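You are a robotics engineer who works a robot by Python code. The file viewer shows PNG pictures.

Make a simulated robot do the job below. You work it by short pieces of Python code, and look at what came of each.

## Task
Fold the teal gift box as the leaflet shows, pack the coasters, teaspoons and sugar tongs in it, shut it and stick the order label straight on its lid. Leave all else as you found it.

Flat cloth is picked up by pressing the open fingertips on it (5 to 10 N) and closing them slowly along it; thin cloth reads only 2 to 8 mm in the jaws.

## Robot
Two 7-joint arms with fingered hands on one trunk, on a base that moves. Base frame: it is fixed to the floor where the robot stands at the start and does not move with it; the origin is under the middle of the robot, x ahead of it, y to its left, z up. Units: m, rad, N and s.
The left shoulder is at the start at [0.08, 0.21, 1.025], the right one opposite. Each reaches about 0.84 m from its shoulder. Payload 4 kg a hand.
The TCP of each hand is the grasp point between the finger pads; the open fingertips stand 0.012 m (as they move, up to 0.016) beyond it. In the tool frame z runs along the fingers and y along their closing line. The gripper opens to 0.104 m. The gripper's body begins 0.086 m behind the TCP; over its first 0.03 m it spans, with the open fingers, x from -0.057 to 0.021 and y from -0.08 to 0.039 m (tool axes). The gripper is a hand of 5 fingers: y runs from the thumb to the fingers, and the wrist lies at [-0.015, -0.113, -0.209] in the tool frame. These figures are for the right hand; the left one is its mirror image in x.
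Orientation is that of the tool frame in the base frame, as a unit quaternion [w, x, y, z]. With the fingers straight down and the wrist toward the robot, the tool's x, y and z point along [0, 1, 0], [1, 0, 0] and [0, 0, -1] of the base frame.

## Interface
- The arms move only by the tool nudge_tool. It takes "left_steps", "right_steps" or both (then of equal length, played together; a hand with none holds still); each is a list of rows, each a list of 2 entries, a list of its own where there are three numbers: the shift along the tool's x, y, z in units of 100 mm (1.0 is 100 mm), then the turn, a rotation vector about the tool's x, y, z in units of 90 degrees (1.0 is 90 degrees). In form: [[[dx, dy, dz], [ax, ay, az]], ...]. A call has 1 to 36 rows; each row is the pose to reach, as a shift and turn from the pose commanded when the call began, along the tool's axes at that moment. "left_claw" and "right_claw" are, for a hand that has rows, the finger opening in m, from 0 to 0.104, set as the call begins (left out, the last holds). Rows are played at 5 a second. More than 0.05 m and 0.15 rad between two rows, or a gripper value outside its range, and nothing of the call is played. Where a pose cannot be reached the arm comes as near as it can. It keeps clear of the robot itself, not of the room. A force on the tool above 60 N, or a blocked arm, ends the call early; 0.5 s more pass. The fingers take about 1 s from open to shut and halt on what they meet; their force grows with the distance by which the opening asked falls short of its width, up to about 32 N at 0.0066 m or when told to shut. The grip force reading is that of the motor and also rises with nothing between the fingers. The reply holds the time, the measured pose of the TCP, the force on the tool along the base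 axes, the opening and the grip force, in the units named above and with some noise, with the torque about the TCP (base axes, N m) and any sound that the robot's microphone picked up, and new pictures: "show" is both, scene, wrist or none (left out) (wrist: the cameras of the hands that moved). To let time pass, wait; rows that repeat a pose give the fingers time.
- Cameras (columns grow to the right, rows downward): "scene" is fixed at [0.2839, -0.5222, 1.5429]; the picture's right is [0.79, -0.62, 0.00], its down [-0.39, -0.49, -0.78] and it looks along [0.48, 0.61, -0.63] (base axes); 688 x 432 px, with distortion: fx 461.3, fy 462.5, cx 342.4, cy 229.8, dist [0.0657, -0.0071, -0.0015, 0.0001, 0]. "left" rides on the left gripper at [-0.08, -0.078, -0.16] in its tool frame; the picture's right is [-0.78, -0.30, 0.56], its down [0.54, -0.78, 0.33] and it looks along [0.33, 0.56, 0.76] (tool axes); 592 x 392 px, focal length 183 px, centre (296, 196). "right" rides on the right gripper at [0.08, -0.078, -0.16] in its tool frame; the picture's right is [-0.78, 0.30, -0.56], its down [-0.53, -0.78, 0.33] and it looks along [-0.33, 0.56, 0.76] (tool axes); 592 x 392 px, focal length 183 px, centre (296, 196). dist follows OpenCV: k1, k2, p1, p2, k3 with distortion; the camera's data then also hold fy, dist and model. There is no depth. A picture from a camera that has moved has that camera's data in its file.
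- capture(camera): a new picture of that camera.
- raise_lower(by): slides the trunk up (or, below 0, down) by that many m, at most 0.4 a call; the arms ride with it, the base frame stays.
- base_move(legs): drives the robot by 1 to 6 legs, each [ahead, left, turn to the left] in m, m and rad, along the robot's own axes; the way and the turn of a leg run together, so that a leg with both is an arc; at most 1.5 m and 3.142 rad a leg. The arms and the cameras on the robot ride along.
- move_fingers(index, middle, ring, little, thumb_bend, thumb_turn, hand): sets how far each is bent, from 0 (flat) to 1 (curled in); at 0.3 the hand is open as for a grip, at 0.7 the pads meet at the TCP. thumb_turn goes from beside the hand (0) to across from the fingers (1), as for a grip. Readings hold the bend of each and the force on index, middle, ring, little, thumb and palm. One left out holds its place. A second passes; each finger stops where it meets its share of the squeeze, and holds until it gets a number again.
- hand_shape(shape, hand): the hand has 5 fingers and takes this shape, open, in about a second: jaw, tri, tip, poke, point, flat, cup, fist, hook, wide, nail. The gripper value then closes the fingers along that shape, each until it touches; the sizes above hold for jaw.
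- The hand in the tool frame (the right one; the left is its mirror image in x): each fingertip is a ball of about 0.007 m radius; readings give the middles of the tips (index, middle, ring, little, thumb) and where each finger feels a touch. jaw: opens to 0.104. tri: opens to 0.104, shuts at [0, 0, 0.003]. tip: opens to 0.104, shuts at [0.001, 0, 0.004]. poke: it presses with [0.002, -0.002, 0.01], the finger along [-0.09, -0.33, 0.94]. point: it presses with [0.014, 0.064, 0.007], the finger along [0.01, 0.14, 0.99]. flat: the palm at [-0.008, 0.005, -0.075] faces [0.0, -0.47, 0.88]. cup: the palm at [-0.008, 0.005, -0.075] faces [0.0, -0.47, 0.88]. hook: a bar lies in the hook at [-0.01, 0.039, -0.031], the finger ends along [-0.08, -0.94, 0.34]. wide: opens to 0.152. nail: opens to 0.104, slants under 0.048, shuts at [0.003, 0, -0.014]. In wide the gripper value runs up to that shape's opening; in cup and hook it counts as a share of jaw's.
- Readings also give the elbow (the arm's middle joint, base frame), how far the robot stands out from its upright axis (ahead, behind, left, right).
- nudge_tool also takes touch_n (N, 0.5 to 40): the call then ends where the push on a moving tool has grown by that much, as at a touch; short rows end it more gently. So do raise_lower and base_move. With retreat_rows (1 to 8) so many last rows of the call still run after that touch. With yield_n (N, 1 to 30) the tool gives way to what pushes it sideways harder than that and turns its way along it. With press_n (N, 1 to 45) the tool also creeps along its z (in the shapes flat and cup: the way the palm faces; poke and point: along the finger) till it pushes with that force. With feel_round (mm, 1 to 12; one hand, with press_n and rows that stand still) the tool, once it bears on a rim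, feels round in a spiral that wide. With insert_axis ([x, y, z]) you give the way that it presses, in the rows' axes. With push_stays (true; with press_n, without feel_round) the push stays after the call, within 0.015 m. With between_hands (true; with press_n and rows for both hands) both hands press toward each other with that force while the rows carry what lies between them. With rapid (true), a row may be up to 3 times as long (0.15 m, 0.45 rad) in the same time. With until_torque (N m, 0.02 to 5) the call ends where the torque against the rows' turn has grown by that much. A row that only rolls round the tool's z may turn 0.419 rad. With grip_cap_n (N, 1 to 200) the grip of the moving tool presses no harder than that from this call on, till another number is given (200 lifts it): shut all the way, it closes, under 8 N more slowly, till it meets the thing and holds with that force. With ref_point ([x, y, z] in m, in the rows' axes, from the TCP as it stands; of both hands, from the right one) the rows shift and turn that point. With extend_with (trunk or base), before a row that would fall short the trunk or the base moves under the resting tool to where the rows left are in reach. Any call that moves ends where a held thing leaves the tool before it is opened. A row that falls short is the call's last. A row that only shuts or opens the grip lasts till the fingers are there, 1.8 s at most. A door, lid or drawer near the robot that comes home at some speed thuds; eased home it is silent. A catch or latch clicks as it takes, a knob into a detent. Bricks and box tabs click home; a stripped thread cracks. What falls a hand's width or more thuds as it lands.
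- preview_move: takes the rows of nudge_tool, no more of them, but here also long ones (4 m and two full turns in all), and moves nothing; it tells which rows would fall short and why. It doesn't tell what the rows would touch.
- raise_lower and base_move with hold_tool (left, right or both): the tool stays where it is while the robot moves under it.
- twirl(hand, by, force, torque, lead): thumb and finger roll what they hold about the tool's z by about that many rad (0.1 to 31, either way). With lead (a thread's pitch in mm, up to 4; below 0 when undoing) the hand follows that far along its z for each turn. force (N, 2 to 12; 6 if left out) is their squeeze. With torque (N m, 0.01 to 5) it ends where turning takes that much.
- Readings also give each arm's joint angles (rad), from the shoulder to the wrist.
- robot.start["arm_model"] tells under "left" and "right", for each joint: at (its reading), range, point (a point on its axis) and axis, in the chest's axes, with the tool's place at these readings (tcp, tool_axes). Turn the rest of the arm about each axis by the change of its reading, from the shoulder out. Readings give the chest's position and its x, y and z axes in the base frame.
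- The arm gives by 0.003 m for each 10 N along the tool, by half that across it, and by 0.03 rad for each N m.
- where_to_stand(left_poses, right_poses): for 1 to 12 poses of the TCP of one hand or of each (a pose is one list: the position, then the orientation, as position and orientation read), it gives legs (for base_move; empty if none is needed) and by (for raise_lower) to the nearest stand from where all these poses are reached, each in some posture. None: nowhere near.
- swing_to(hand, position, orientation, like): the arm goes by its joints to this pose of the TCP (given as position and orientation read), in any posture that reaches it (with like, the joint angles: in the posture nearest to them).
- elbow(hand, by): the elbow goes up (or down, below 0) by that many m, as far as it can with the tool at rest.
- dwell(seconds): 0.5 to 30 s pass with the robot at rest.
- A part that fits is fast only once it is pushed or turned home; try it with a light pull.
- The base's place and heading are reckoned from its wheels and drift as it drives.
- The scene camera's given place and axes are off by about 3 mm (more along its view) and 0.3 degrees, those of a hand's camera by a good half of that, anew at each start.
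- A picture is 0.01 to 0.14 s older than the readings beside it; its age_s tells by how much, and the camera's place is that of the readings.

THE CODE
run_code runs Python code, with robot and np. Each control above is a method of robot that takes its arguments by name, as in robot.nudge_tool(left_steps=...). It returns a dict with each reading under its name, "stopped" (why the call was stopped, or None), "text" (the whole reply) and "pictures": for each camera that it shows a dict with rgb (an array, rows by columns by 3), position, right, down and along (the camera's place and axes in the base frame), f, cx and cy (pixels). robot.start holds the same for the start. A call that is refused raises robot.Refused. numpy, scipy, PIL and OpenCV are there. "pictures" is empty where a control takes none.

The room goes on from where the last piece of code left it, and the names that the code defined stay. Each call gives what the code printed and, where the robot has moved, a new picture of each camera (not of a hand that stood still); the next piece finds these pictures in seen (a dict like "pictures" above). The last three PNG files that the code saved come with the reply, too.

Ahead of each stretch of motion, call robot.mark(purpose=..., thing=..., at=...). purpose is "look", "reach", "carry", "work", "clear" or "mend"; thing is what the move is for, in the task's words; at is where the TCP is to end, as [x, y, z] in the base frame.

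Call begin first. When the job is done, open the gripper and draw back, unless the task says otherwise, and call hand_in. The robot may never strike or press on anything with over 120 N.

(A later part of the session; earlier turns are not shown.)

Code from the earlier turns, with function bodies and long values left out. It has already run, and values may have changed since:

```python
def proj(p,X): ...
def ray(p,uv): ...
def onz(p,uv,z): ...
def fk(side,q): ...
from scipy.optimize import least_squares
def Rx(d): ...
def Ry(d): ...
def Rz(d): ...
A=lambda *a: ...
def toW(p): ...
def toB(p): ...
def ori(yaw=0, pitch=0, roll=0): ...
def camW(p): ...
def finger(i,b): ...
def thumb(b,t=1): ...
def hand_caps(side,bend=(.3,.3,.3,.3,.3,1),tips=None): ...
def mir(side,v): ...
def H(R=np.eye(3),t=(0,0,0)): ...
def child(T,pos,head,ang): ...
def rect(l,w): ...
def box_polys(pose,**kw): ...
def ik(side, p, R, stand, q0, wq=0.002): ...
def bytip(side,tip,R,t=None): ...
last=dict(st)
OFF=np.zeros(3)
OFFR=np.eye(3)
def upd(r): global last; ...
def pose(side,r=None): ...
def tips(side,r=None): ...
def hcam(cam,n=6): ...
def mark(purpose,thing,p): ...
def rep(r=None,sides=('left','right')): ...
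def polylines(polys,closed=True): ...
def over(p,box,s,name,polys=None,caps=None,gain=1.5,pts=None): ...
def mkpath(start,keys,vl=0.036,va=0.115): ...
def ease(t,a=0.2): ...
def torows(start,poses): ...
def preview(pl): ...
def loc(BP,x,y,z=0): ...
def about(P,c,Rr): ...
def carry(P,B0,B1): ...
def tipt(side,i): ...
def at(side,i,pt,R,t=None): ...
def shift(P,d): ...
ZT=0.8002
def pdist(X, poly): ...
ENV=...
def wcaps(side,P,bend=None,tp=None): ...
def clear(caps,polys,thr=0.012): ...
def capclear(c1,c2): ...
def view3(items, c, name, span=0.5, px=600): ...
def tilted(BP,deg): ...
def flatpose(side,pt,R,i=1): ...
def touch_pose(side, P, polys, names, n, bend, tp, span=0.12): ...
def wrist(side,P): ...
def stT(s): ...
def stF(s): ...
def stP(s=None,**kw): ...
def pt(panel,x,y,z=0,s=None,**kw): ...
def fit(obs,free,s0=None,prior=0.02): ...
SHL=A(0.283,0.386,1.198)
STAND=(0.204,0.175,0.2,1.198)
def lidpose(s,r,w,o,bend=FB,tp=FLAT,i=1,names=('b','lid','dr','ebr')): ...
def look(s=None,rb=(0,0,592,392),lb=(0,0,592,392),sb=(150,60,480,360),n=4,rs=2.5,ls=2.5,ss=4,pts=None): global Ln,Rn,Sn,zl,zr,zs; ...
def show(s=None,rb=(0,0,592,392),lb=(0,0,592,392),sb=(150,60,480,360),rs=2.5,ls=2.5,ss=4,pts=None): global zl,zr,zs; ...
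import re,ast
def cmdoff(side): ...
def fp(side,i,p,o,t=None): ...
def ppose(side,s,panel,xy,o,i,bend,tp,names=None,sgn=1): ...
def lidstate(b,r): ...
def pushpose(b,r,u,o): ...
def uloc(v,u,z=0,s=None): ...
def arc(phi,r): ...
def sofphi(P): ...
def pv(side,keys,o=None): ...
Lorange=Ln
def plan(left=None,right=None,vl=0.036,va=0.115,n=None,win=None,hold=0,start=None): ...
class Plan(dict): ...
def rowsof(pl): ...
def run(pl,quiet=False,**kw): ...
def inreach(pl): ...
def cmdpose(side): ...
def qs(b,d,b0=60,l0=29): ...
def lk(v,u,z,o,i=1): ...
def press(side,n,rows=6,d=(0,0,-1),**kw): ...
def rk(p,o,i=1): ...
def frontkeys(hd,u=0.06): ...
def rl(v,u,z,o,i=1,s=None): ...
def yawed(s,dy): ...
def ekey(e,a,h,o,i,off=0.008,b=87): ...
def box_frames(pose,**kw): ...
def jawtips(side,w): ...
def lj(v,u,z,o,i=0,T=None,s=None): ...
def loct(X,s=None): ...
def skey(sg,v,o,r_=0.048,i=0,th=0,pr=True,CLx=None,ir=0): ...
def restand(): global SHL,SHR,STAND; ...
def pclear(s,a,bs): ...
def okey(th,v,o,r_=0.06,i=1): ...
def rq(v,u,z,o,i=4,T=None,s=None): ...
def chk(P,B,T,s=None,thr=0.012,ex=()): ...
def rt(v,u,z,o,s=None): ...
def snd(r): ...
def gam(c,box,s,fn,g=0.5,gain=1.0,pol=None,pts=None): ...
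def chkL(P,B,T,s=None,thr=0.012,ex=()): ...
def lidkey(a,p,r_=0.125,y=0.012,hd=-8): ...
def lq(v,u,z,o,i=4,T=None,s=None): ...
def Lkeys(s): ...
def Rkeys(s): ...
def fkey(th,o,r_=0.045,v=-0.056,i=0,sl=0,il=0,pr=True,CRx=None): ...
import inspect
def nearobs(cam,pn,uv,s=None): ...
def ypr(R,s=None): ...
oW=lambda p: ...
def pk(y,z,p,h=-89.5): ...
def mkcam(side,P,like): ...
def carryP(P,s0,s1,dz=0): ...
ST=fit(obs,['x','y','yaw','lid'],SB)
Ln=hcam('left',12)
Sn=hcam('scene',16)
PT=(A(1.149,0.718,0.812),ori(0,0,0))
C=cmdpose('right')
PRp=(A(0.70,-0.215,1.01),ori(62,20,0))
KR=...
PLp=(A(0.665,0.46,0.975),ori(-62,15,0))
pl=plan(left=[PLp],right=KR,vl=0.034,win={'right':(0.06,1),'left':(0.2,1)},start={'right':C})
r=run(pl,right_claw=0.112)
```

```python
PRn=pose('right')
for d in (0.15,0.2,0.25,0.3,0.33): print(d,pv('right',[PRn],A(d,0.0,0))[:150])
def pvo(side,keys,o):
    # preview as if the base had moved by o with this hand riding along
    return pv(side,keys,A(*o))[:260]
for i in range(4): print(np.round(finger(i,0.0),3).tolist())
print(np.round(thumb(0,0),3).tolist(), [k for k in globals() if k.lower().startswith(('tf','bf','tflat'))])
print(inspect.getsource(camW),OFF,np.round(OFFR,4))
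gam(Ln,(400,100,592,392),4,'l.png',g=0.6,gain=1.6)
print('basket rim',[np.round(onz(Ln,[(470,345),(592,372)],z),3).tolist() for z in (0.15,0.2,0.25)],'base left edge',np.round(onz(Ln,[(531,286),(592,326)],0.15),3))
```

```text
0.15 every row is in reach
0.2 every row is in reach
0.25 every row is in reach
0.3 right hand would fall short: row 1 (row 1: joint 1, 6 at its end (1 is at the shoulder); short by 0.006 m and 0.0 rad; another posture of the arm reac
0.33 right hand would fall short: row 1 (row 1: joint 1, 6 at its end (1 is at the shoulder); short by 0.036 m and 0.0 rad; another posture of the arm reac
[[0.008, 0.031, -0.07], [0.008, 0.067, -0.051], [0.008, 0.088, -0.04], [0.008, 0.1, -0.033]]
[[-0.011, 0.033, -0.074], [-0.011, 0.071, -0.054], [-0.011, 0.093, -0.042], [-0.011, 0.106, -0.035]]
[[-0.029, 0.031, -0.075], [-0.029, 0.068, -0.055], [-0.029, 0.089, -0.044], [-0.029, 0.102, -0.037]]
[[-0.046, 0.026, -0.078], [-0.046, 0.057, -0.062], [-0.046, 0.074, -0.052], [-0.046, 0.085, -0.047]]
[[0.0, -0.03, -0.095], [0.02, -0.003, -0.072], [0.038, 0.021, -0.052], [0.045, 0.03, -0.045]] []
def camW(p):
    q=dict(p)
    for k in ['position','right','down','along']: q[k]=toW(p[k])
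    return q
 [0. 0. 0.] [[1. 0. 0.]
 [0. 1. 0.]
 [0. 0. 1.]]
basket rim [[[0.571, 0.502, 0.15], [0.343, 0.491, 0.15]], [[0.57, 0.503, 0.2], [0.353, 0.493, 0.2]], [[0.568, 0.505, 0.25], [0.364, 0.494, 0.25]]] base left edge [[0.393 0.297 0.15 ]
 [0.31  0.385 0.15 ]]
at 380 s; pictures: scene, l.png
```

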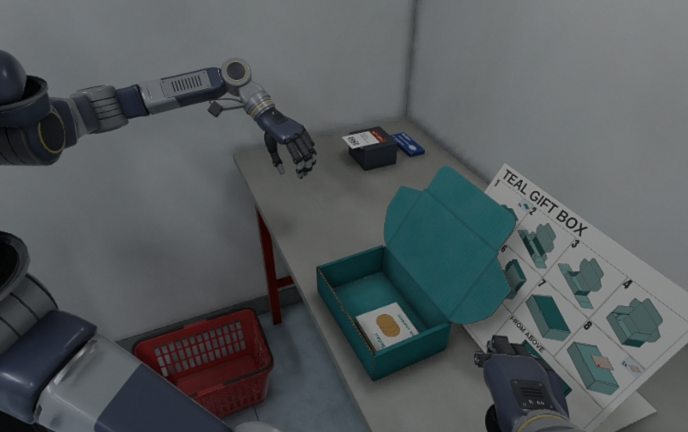

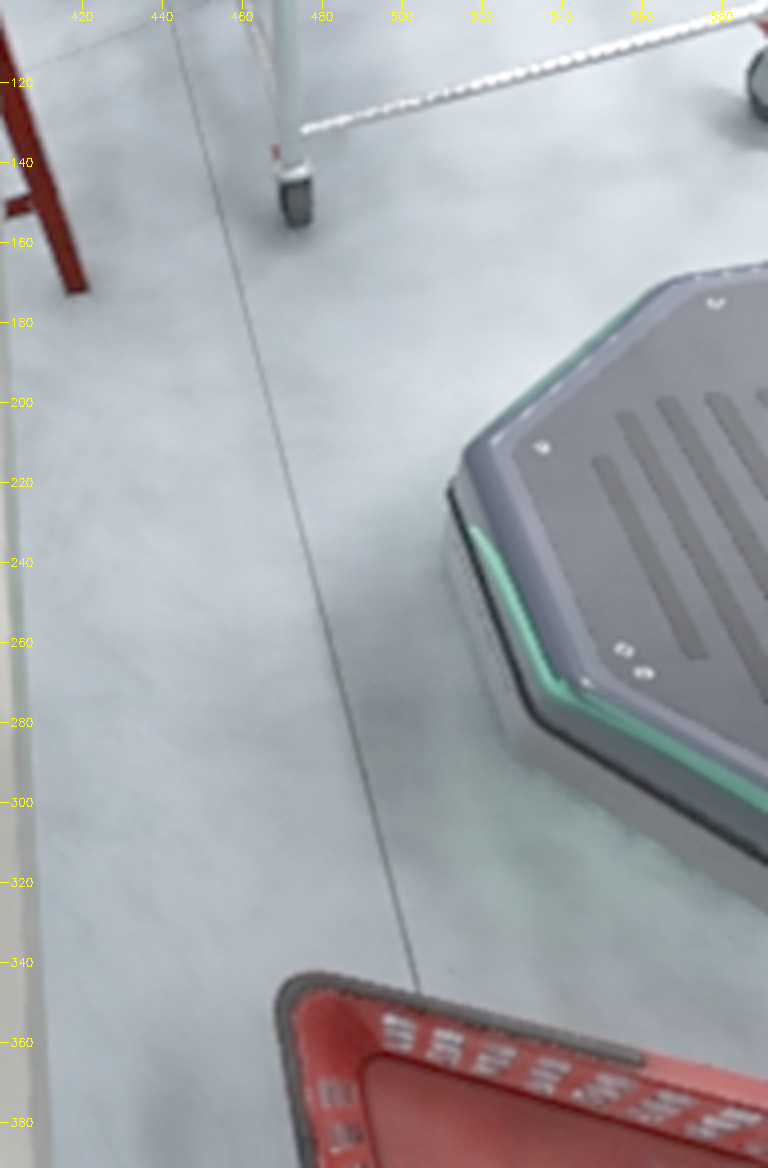

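```python
mark('reach','sugar tongs',A(1.066,0.458,0.977))
r=upd(robot.base_move(legs=[[0.26,0,0]],hold_tool='right')); rep(r); restand(); print(toW(np.array(last['right_elbow'])))
assert r['stopped'] is None
r=upd(robot.base_move(legs=[[0.535-STAND[0],0.174-STAND[1],-np.radians(STAND[2])]])); rep(r); restand(); print(toW(np.array(last['right_elbow'])),toW(np.array(last['left_elbow'])))
look(ST,rb=(0,0,592,392),rs=2.2,lb=(0,0,592,392),ls=2.4,sb=(0,0,688,432),ss=2,n=4)
```

```text
t 386.0 stopped: None []
left p [0.9318 0.4592 0.9752] F [ 0.2  0.1 -1. ] ff [0.0, 0.0, 0.0, 0.1, 0.0, 0.1] bend [0.51, 0.5, 0.51, 0.51, 0.51, 1.0] w 0.0511 q [ 1.16  1.28 -1.34  1.3   2.   -1.22 -1.09]
right p [ 0.707  -0.2136  1.0138] F [ 0.3  0.4 -0.7] ff [0.0, 0.0, 0.0, 0.0, 0.1, 0.0] bend [0.29, 0.28, 0.28, 0.24, 0.38, 0.97] w 0.1086 q [ 1.7   0.83 -0.78  1.66  1.84 -2.02 -1.09]
stand [0.402 0.173 0.412 1.198]
[ 0.439  -0.2458  0.985 ]
t 388.0 stopped: None []
left p [1.0685 0.4588 0.9778] F [ 0.1  0.8 -0.1] ff [0.0, 0.0, 0.1, 0.0, 0.0, 0.1] bend [0.51, 0.5, 0.51, 0.51, 0.51, 1.0] w 0.0511 q [ 1.16  1.28 -1.34  1.3   2.   -1.22 -1.09]
right p [ 0.841  -0.2137  1.0122] F [ 0.4  0.5 -0.1] ff [0.1, 0.0, 0.1, 0.0, 0.0, 0.1] bend [0.29, 0.28, 0.28, 0.24, 0.38, 0.97] w 0.1086 q [ 1.7   0.83 -0.78  1.66  1.84 -2.02 -1.09]
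stand [0.537 0.173 0.141 1.197]
[ 0.5754 -0.2434  0.9843] [0.7106 0.6564 1.1034]
at 388 s; pictures: scene, right, left, r.png, l.png, s.png
```

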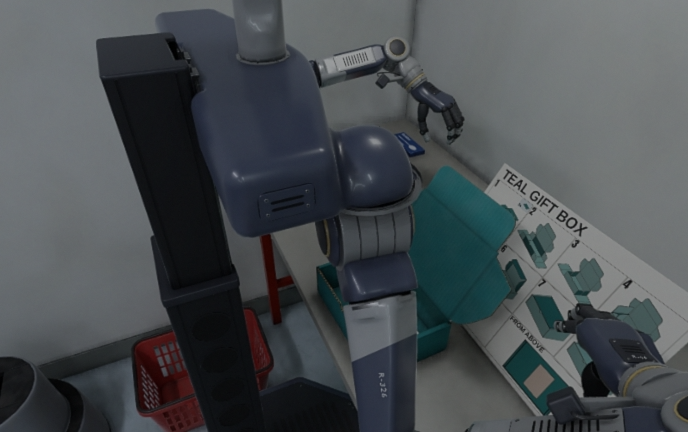

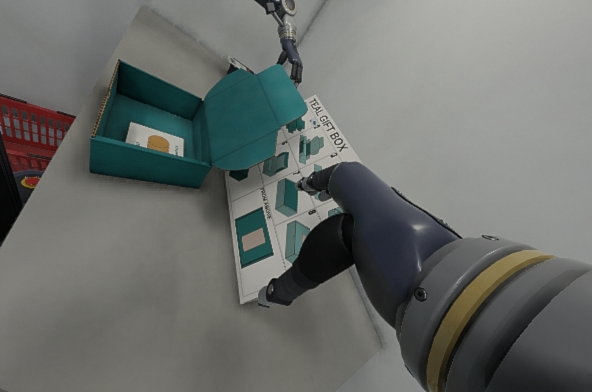

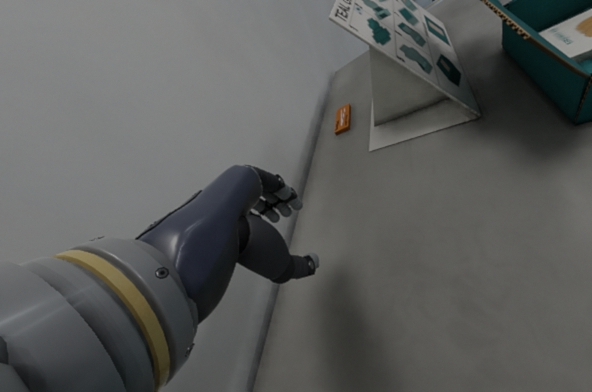

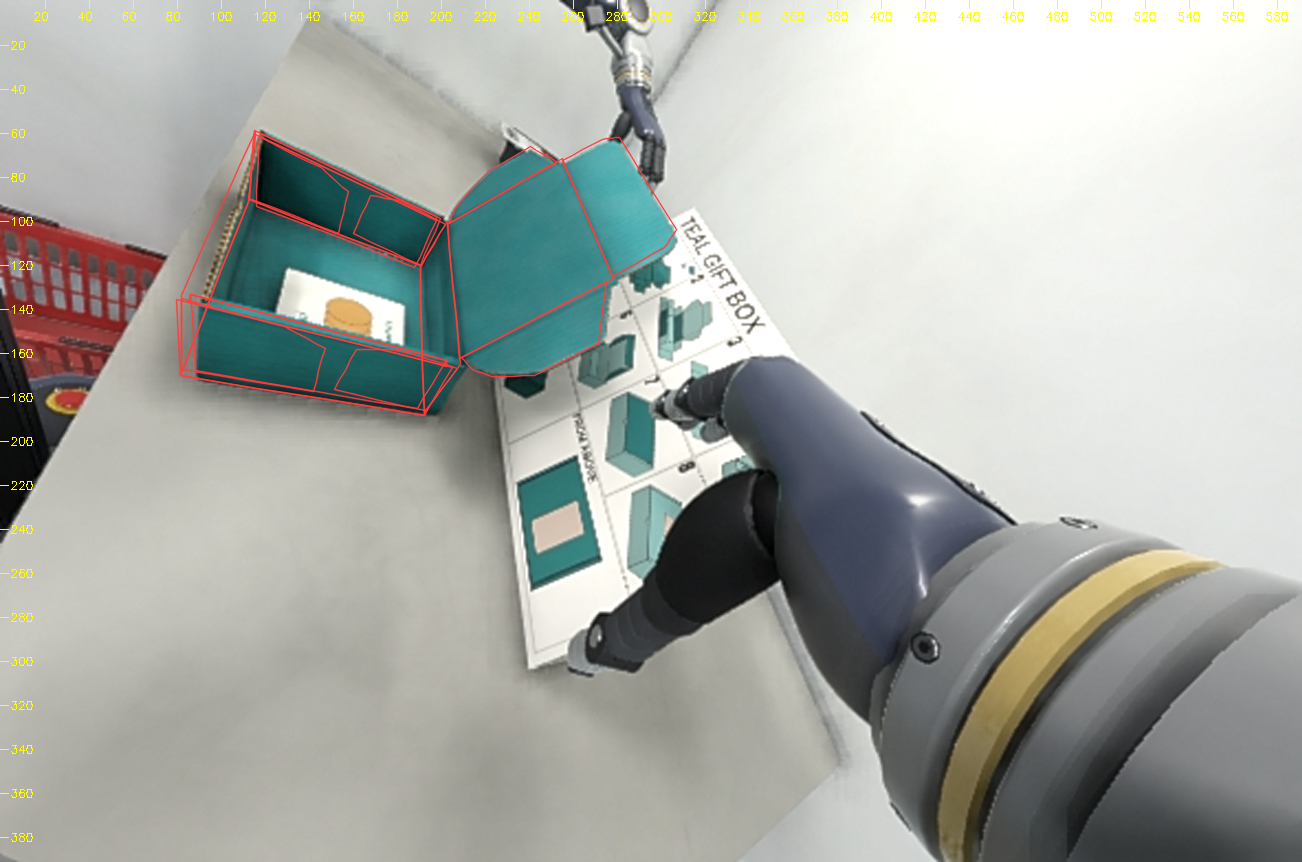

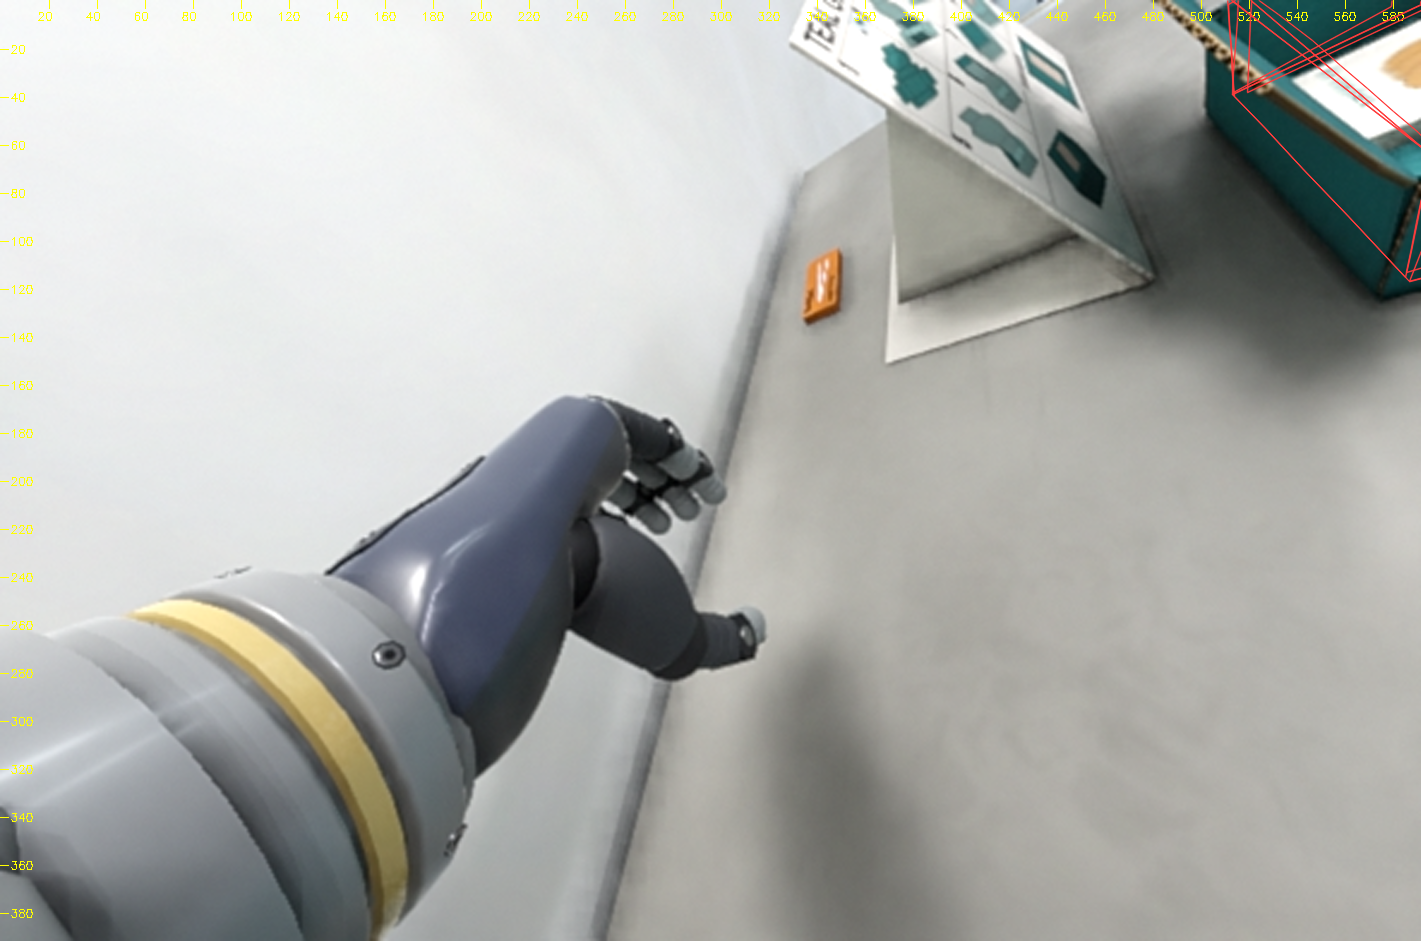

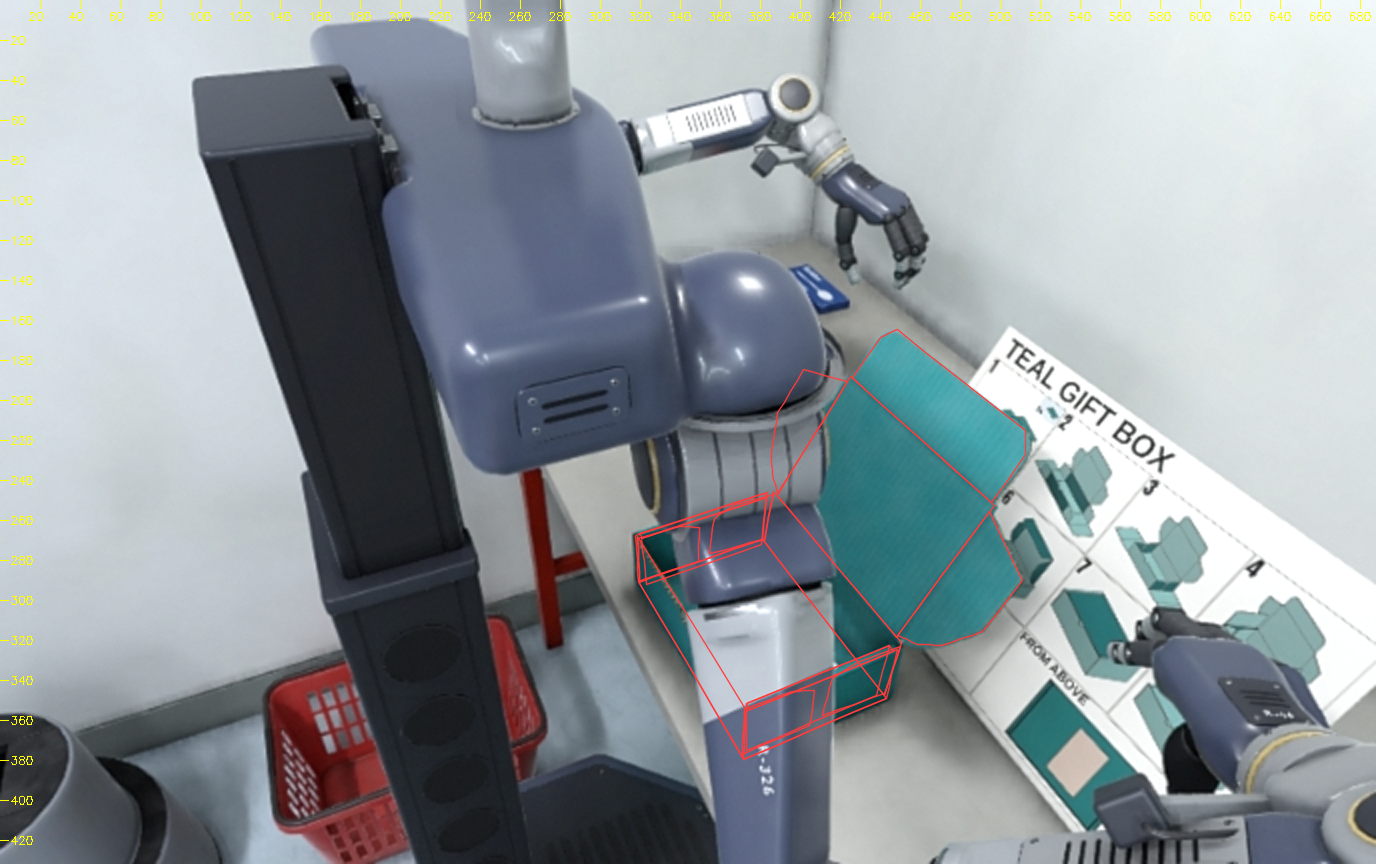

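```python
Ln=hcam('left',24); Rn=hcam('right',10)
gam(Ln,(322,92,362,142),24,'l.png',g=0.8,gain=1.7)
gam(Rn,(70,40,340,320),4.6,'r.png',g=0.7,gain=1.5,pol=stP(ST))
gam(Ln,(320,0,592,170),5,'s.png',g=0.7,gain=1.6,pol={'leaf':ENV['leaf'],**stP(ST)})
```

```text
at 388 s; pictures: l.png, r.png, s.png
```

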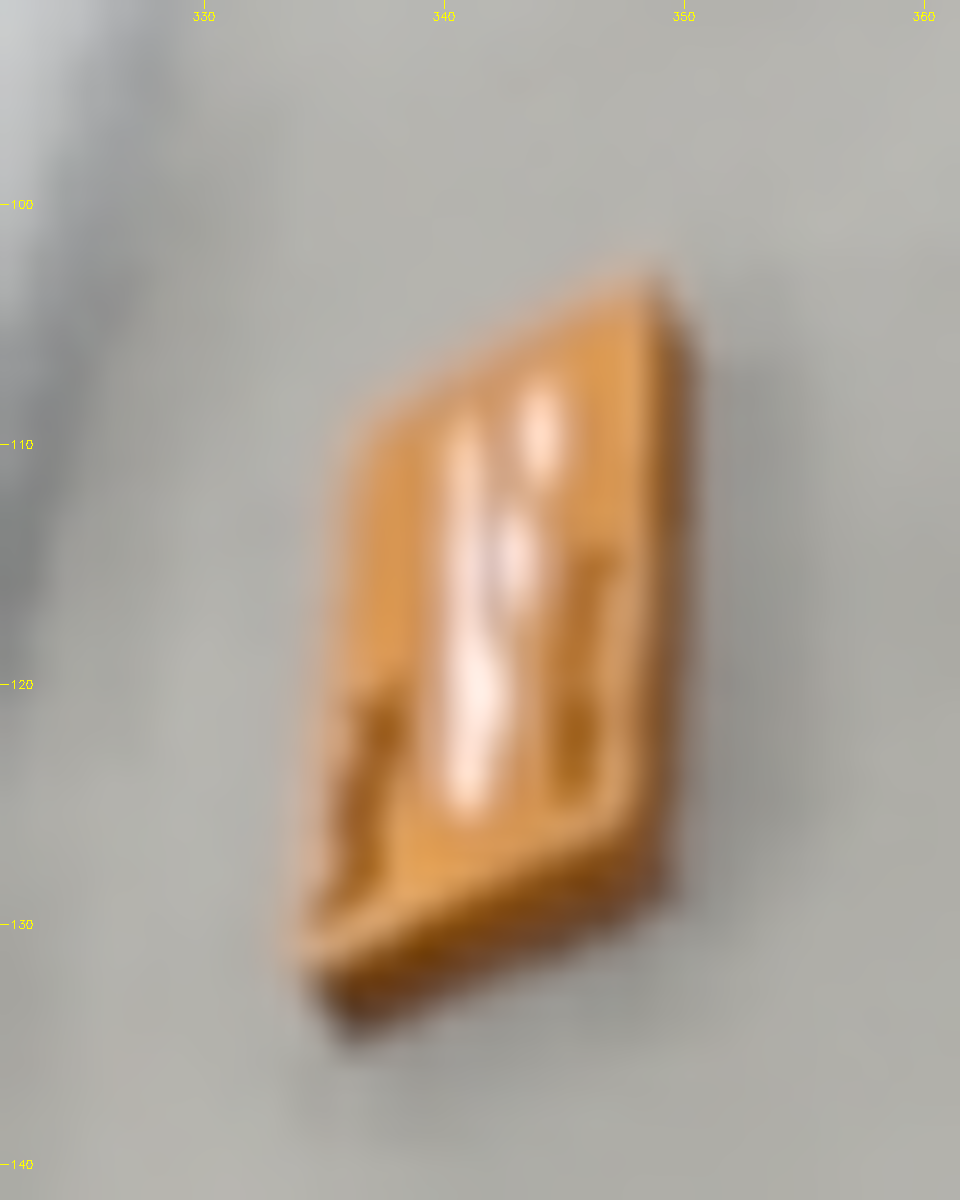

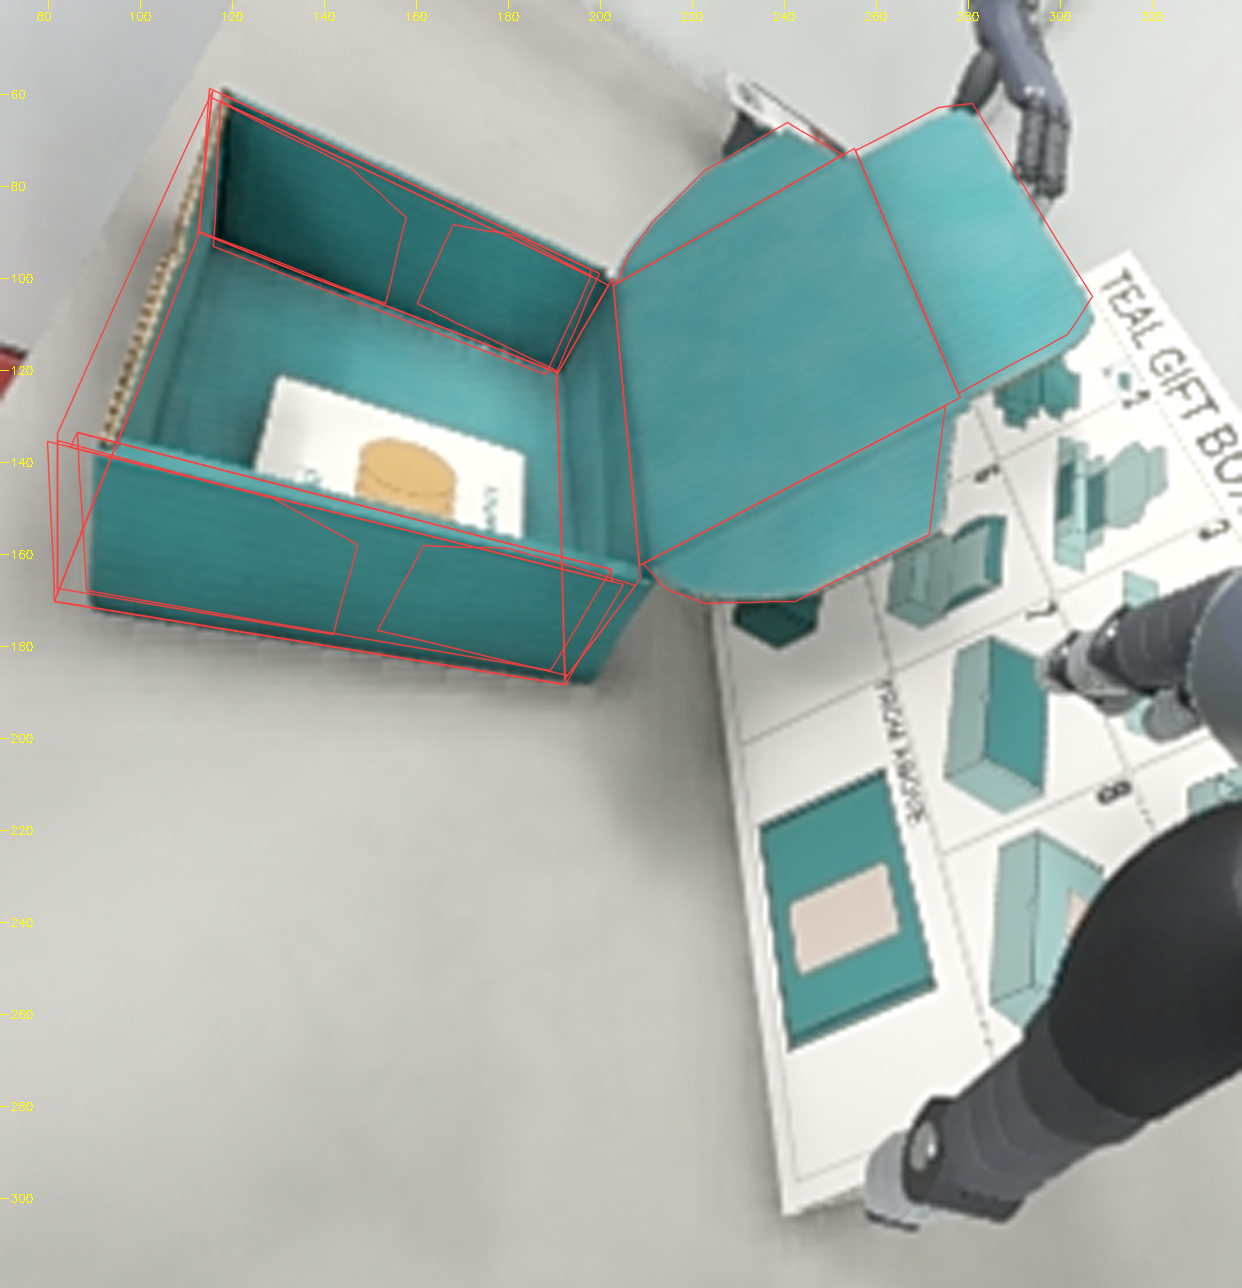

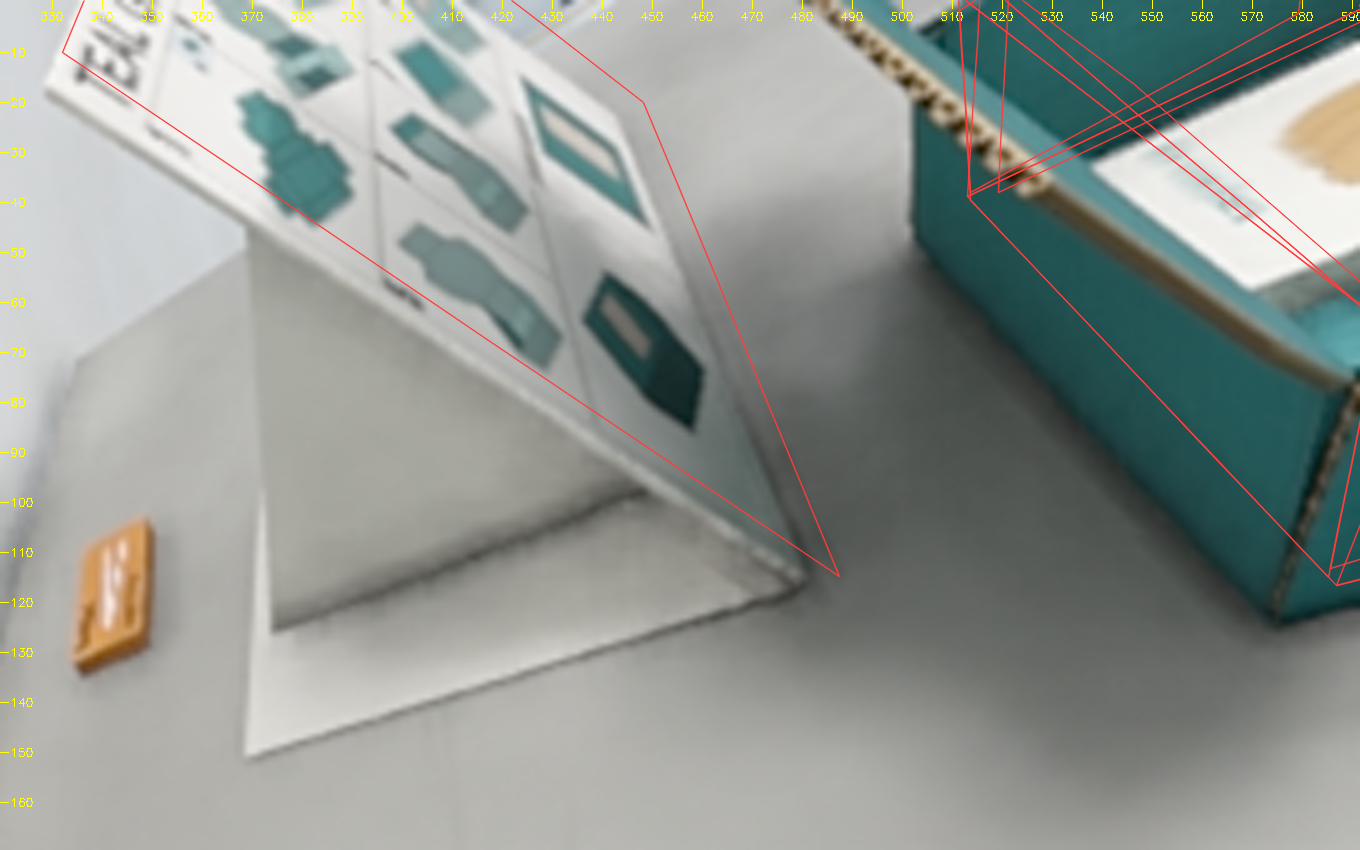

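```python
def bx(pn,xy,s=None):
    T=stF(s or ST)[pn][0]; return T[:3,:3]@A(xy[0],xy[1],0)+T[:3,3]
def odofit(obs,c0):
    def tf(c,x):
        R=Rz(x[2]); q=dict(c); q['position']=R@(c['position']-c0)+c0+A(x[0],x[1],0)*1e-3
        for k in ('right','down','along'): q[k]=R@c[k]
        return q
    def res(x): return np.r_[np.concatenate([w*(proj(tf(c,x),X)[0]-A(*uv)) for c,X,uv,w in obs]),0.03*x[:2],1.0*x[2]]
    o=least_squares(res,np.zeros(3),loss='soft_l1',f_scale=2.); print(np.round(o.x,2),np.round(np.linalg.norm(res(o.x)[:-3].reshape(-1,2),axis=1),1)); return o.x
def odoapply(x,c0):
    global OFF,OFFR
    R=Rz(x[2]); OFF=R@(OFF-c0)+c0+A(x[0],x[1],0)*1e-3; OFFR=R@OFFR; restand()
LF=np.array(ENV['leaf'])
obs=[(Rn,bx('floor',(-0.079,-0.123)),(89.5,172),1),(Rn,bx('floor',(0.079,-0.123)),(198.5,188),1),(Rn,bx('orr',(0.072,-0.0795)),(89.5,137.5),1),(Rn,bx('ol',(0.072,0.0795)),(118,59.5),1),(Rn,bx('lid',(0.155,-0.111)),(279.5,127),1),(Rn,LF[3],(239.5,303.5),1),(Rn,LF[1],(315,94.5),1),
     (Ln,LF[0],(481,116),.4),(Ln,LF[1],(328.5,17.5),.4),(Ln,A(1.07,0.175,ZT),(368.3,151.5),.4),(Ln,bx('floor',(0.079,0.123)),(575,124.5),.4),(Ln,bx('floor',(0.079,-0.123)),(502,47),.4)]
c0=A(STAND[0],STAND[1],0); x=odofit(obs,c0); odofit(obs[:7],c0); odofit(obs[7:],c0)
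odoapply(x,c0); Ln=hcam('left',8); Rn=hcam('right',4)
for z in (0.809,0.812):
    Q=onz(Ln,[(333.7,131.8),(348.3,126),(348.7,102.7),(336.5,109)],z); print(z,np.round(Q,3).tolist(),np.round([np.linalg.norm(Q[i]-Q[(i+1)%4]) for i in range(4)],3),np.round(Q.mean(0),3))
print('pack foot',np.round(onz(Ln,[(336,135.3),(349.6,129)],ZT),3),'foot corner/gusset',np.round(onz(Ln,[(368.3,151.5),(374,126),(481,118)],ZT),3),'wall',np.round(onz(Ln,[(333,75),(300,222),(252,390)],ZT),3))
```

```text
[-6.85  0.45 -0.62] [0.7 1.4 0.5 1.5 2.  1.1 1.3 0.9 1.1 0.2 2.1 2.3]
[-5.97  1.14 -0.77] [1.1 1.5 0.4 0.7 1.8 1.3 1. ]
[-9.53 -0.86 -0.58] [1.2 1.3 0.7 0.9 1.5]
stand [0.53  0.174 0.141 1.197]
0.809 [[1.175, 0.053, 0.809], [1.127, 0.055, 0.809], [1.137, -0.068, 0.809], [1.182, -0.068, 0.809]] [0.048 0.123 0.044 0.12 ] [ 1.155 -0.007  0.809]
0.812 [[1.173, 0.057, 0.812], [1.125, 0.06, 0.812], [1.136, -0.062, 0.812], [1.179, -0.062, 0.812]] [0.047 0.122 0.044 0.119] [ 1.153 -0.002  0.812]
pack foot [[1.171 0.061 0.8  ]
 [1.127 0.058 0.8  ]] foot corner/gusset [[1.069 0.175 0.8  ]
 [1.058 0.088 0.8  ]
 [0.877 0.18  0.8  ]] wall [[ 1.246 -0.382  0.8  ]
 [ 1.231  0.346  0.8  ]
 [ 1.248  0.659  0.8  ]]
at 388 s; pictures: none, as the robot has not moved
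```

```python
ENV['wallB']=np.array([[1.244,-0.5,0.8],[1.244,0.9,0.8],[1.244,0.9,1.6],[1.244,-0.5,1.6]])
ENV['gusset']=np.array([[0.92,0.09,0.8],[1.06,0.09,0.8],[1.03,0.09,1.05],[1.02,0.09,1.05]])
ENV['foot']=np.array([[0.877,0.178,0.804],[1.07,0.176,0.804],[1.066,-0.25,0.804],[0.873,-0.243,0.804]])
mark('reach','sugar tongs',A(1.14,0.10,0.83))
r=upd(robot.move_fingers(index=0.2,middle=0.2,ring=0.2,little=0.2,thumb_bend=0.1,thumb_turn=0.0,hand='left'))
TD=np.array(last['left_fingertips']); BD=last['left_bend']; print(np.round(TD,3).tolist(),BD)
def dk(x,y,z,h,p=20,ro=0): return at('left',0,A(x,y,ZT+z),ori(h,p,ro),(TD[0]+TD[1])/2)
KA=[dk(1.135,0.27,0.10,-74),dk(1.15,0.12,0.055,-80),dk(1.151,0.035,0.034,-81),dk(1.151,0.028,0.021,-81)]
KD=[dk(1.148,0.14,0.0185,-80),dk(1.13,0.26,0.0185,-74),dk(1.07,0.39,0.0185,-62),dk(0.985,0.497,0.0185,-50)]
for K in KA+KD: print(np.round((K[0]+TD@K[1].T)[:,2]-ZT,3),np.round(wrist('left',K),3),{k:v for k,v in chkL(K,BD,TD,ST,0.045).items() if not (k[0]=='f' and k[1].isdigit() and 'table' in k)})
print(pv('left',KA+KD)[:300])
```

```text
[[-0.007, 0.068, -0.002], [0.011, 0.075, -0.0], [0.028, 0.071, -0.005], [0.045, 0.061, -0.022], [-0.055, -0.072, -0.016]] [0.24, 0.2, 0.22, 0.24, 0.14, 0.62]
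[0.1   0.1   0.103 0.116 0.065] [1.08  0.509 1.032] {}
[0.055 0.055 0.058 0.071 0.02 ] [1.121 0.363 0.987] {'th/table': 12}
[ 0.034  0.034  0.037  0.05  -0.001] [1.126 0.279 0.966] {'th/table': -7, 'th/foot': -2}
[ 0.021  0.021  0.024  0.037 -0.014] [1.126 0.272 0.953] {'th/table': -9, 'th/foot': 6}
[ 0.018  0.019  0.022  0.034 -0.017] [1.119 0.383 0.951] {'th/table': -7}
[ 0.018  0.019  0.022  0.034 -0.017] [1.075 0.499 0.951] {'th/table': -7}
[ 0.018  0.019  0.022  0.034 -0.017] [0.967 0.612 0.951] {'th/table': -7, 'wrist/disp': 31}
[ 0.018  0.019  0.022  0.034 -0.017] [0.838 0.693 0.951] {'th/table': -7, 'palm/disp': 7, 'flange/disp': 9, 'th/disp': 33}
every row is in reach
at 389 s; pictures: scene, left
```

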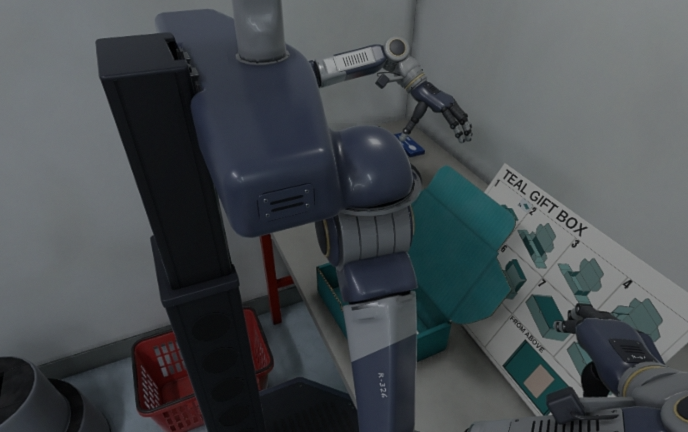

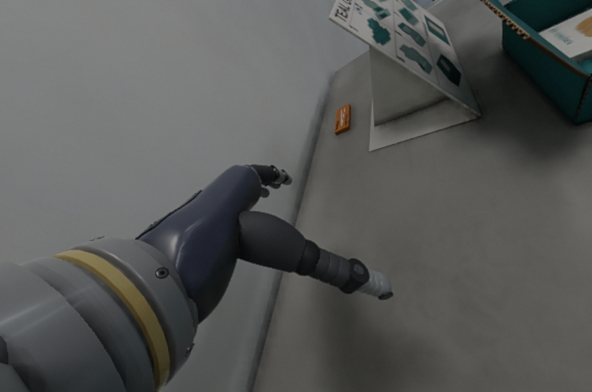

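```python
rr=robot.preview_move(left_steps=[[[0,0,0],[0,0,0]]]); m=re.search(r'base frame\): (\[\[.*\]\])',rr['text']); T=toW(np.array(ast.literal_eval(m.group(1))))@OFFR.T+OFF
P=pose('left'); print(np.round((T-P[0])@P[1],3).tolist())
```

```text
[[-0.007, 0.067, -0.0], [0.011, 0.076, 0.001], [0.029, 0.071, -0.003], [0.045, 0.06, -0.021], [-0.055, -0.072, -0.015]]
at 389 s; pictures: scene
```

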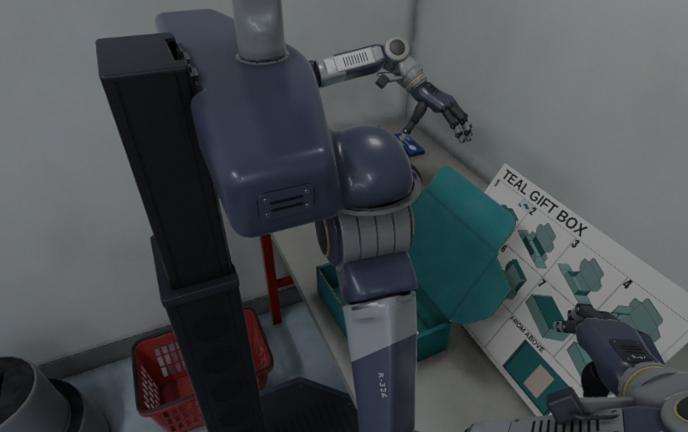

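```python
KA=[dk(1.135,0.27,0.10,-74,9),dk(1.15,0.12,0.055,-81,5),dk(1.151,0.036,0.034,-83,5),dk(1.151,0.028,0.021,-83,5)]
KD=[dk(1.148,0.14,0.0185,-82,5),dk(1.125,0.26,0.0185,-76,5),dk(1.06,0.385,0.0185,-65,5),dk(0.97,0.48,0.0185,-54,5)]
for K in KA+KD: print(np.round((K[0]+TD@K[1].T)[:,2]-ZT,3),np.round(wrist('left',K),3),{k:v for k,v in chkL(K,BD,TD,ST,0.055).items() if not (k[0]=='f' and k[1].isdigit() and 'table' in k)})
print(pv('left',KA+KD)[:300])
pl=plan(left=KA[:3],vl=0.035); assert inreach(pl)
mark('reach','sugar tongs',KA[2][0])
r=run(pl); print(toW(np.array(last['left_elbow'])),np.round(tips('left'),3))
Ln=hcam('left',8); gam(Ln,(0,0,592,392),2.4,'l.png',g=0.7,gain=1.6); gam(Ln,(240,120,360,230),10,'r.png',g=0.7,gain=1.6)
```

```text
[0.1   0.1   0.104 0.119 0.092] [1.089 0.48  1.077] {}
[0.056 0.054 0.059 0.075 0.057] [1.131 0.322 1.046] {'wrist/wallB': 40, 'palm/wallB': 45, 'f3/wallB': 46, 'th/table': 50}
[0.035 0.033 0.038 0.054 0.036] [1.14  0.238 1.025] {'th/foot': 26, 'th/table': 29, 'wrist/wallB': 32, 'cam/leaf': 33, 'palm/wallB': 41, 'f3/wallB': 44}
[0.022 0.02  0.025 0.041 0.023] [1.14  0.23  1.012] {'th/foot': 13, 'th/table': 16, 'wrist/wallB': 32, 'cam/leaf': 37, 'palm/wallB': 41, 'f3/wallB': 44}
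[0.019 0.018 0.022 0.038 0.021] [1.133 0.342 1.01 ] {'th/table': 13, 'wrist/wallB': 38, 'palm/wallB': 46, 'f3/wallB': 48}
[0.019 0.018 0.022 0.038 0.021] [1.089 0.459 1.01 ] {'th/table': 13}
[0.019 0.018 0.022 0.038 0.021] [0.987 0.574 1.01 ] {'th/table': 13}
[0.019 0.018 0.022 0.038 0.021] [0.862 0.651 1.01 ] {'th/table': 13, 'flange/disp': 48, 'palm/disp': 54}
every row is in reach
t 393.1 stopped: None []
left p [1.1394 0.1066 0.8263] F [-0.2  0.4 -0.8] ff [0.0, 0.1, 0.0, 0.0, 0.0, 0.1] bend [0.19, 0.2, 0.2, 0.19, 0.14, 0.0] w 0.1588 q [-0.01  1.21 -1.36  0.49  1.92 -0.99 -1.23]
["left joints allow a turn about the tool's z of: [0.175, -0.524]"]
 err left [-1.1  0.1 -0.6] mm [ 0.1 -0.2  0.1] rows 15
[0.8941 0.4054 1.0846] [[1.141 0.034 0.836]
 [1.159 0.034 0.833]
 [1.177 0.038 0.838]
 [1.193 0.051 0.856]
 [1.026 0.142 0.909]]
at 393 s; pictures: scene, left, l.png, r.png
```

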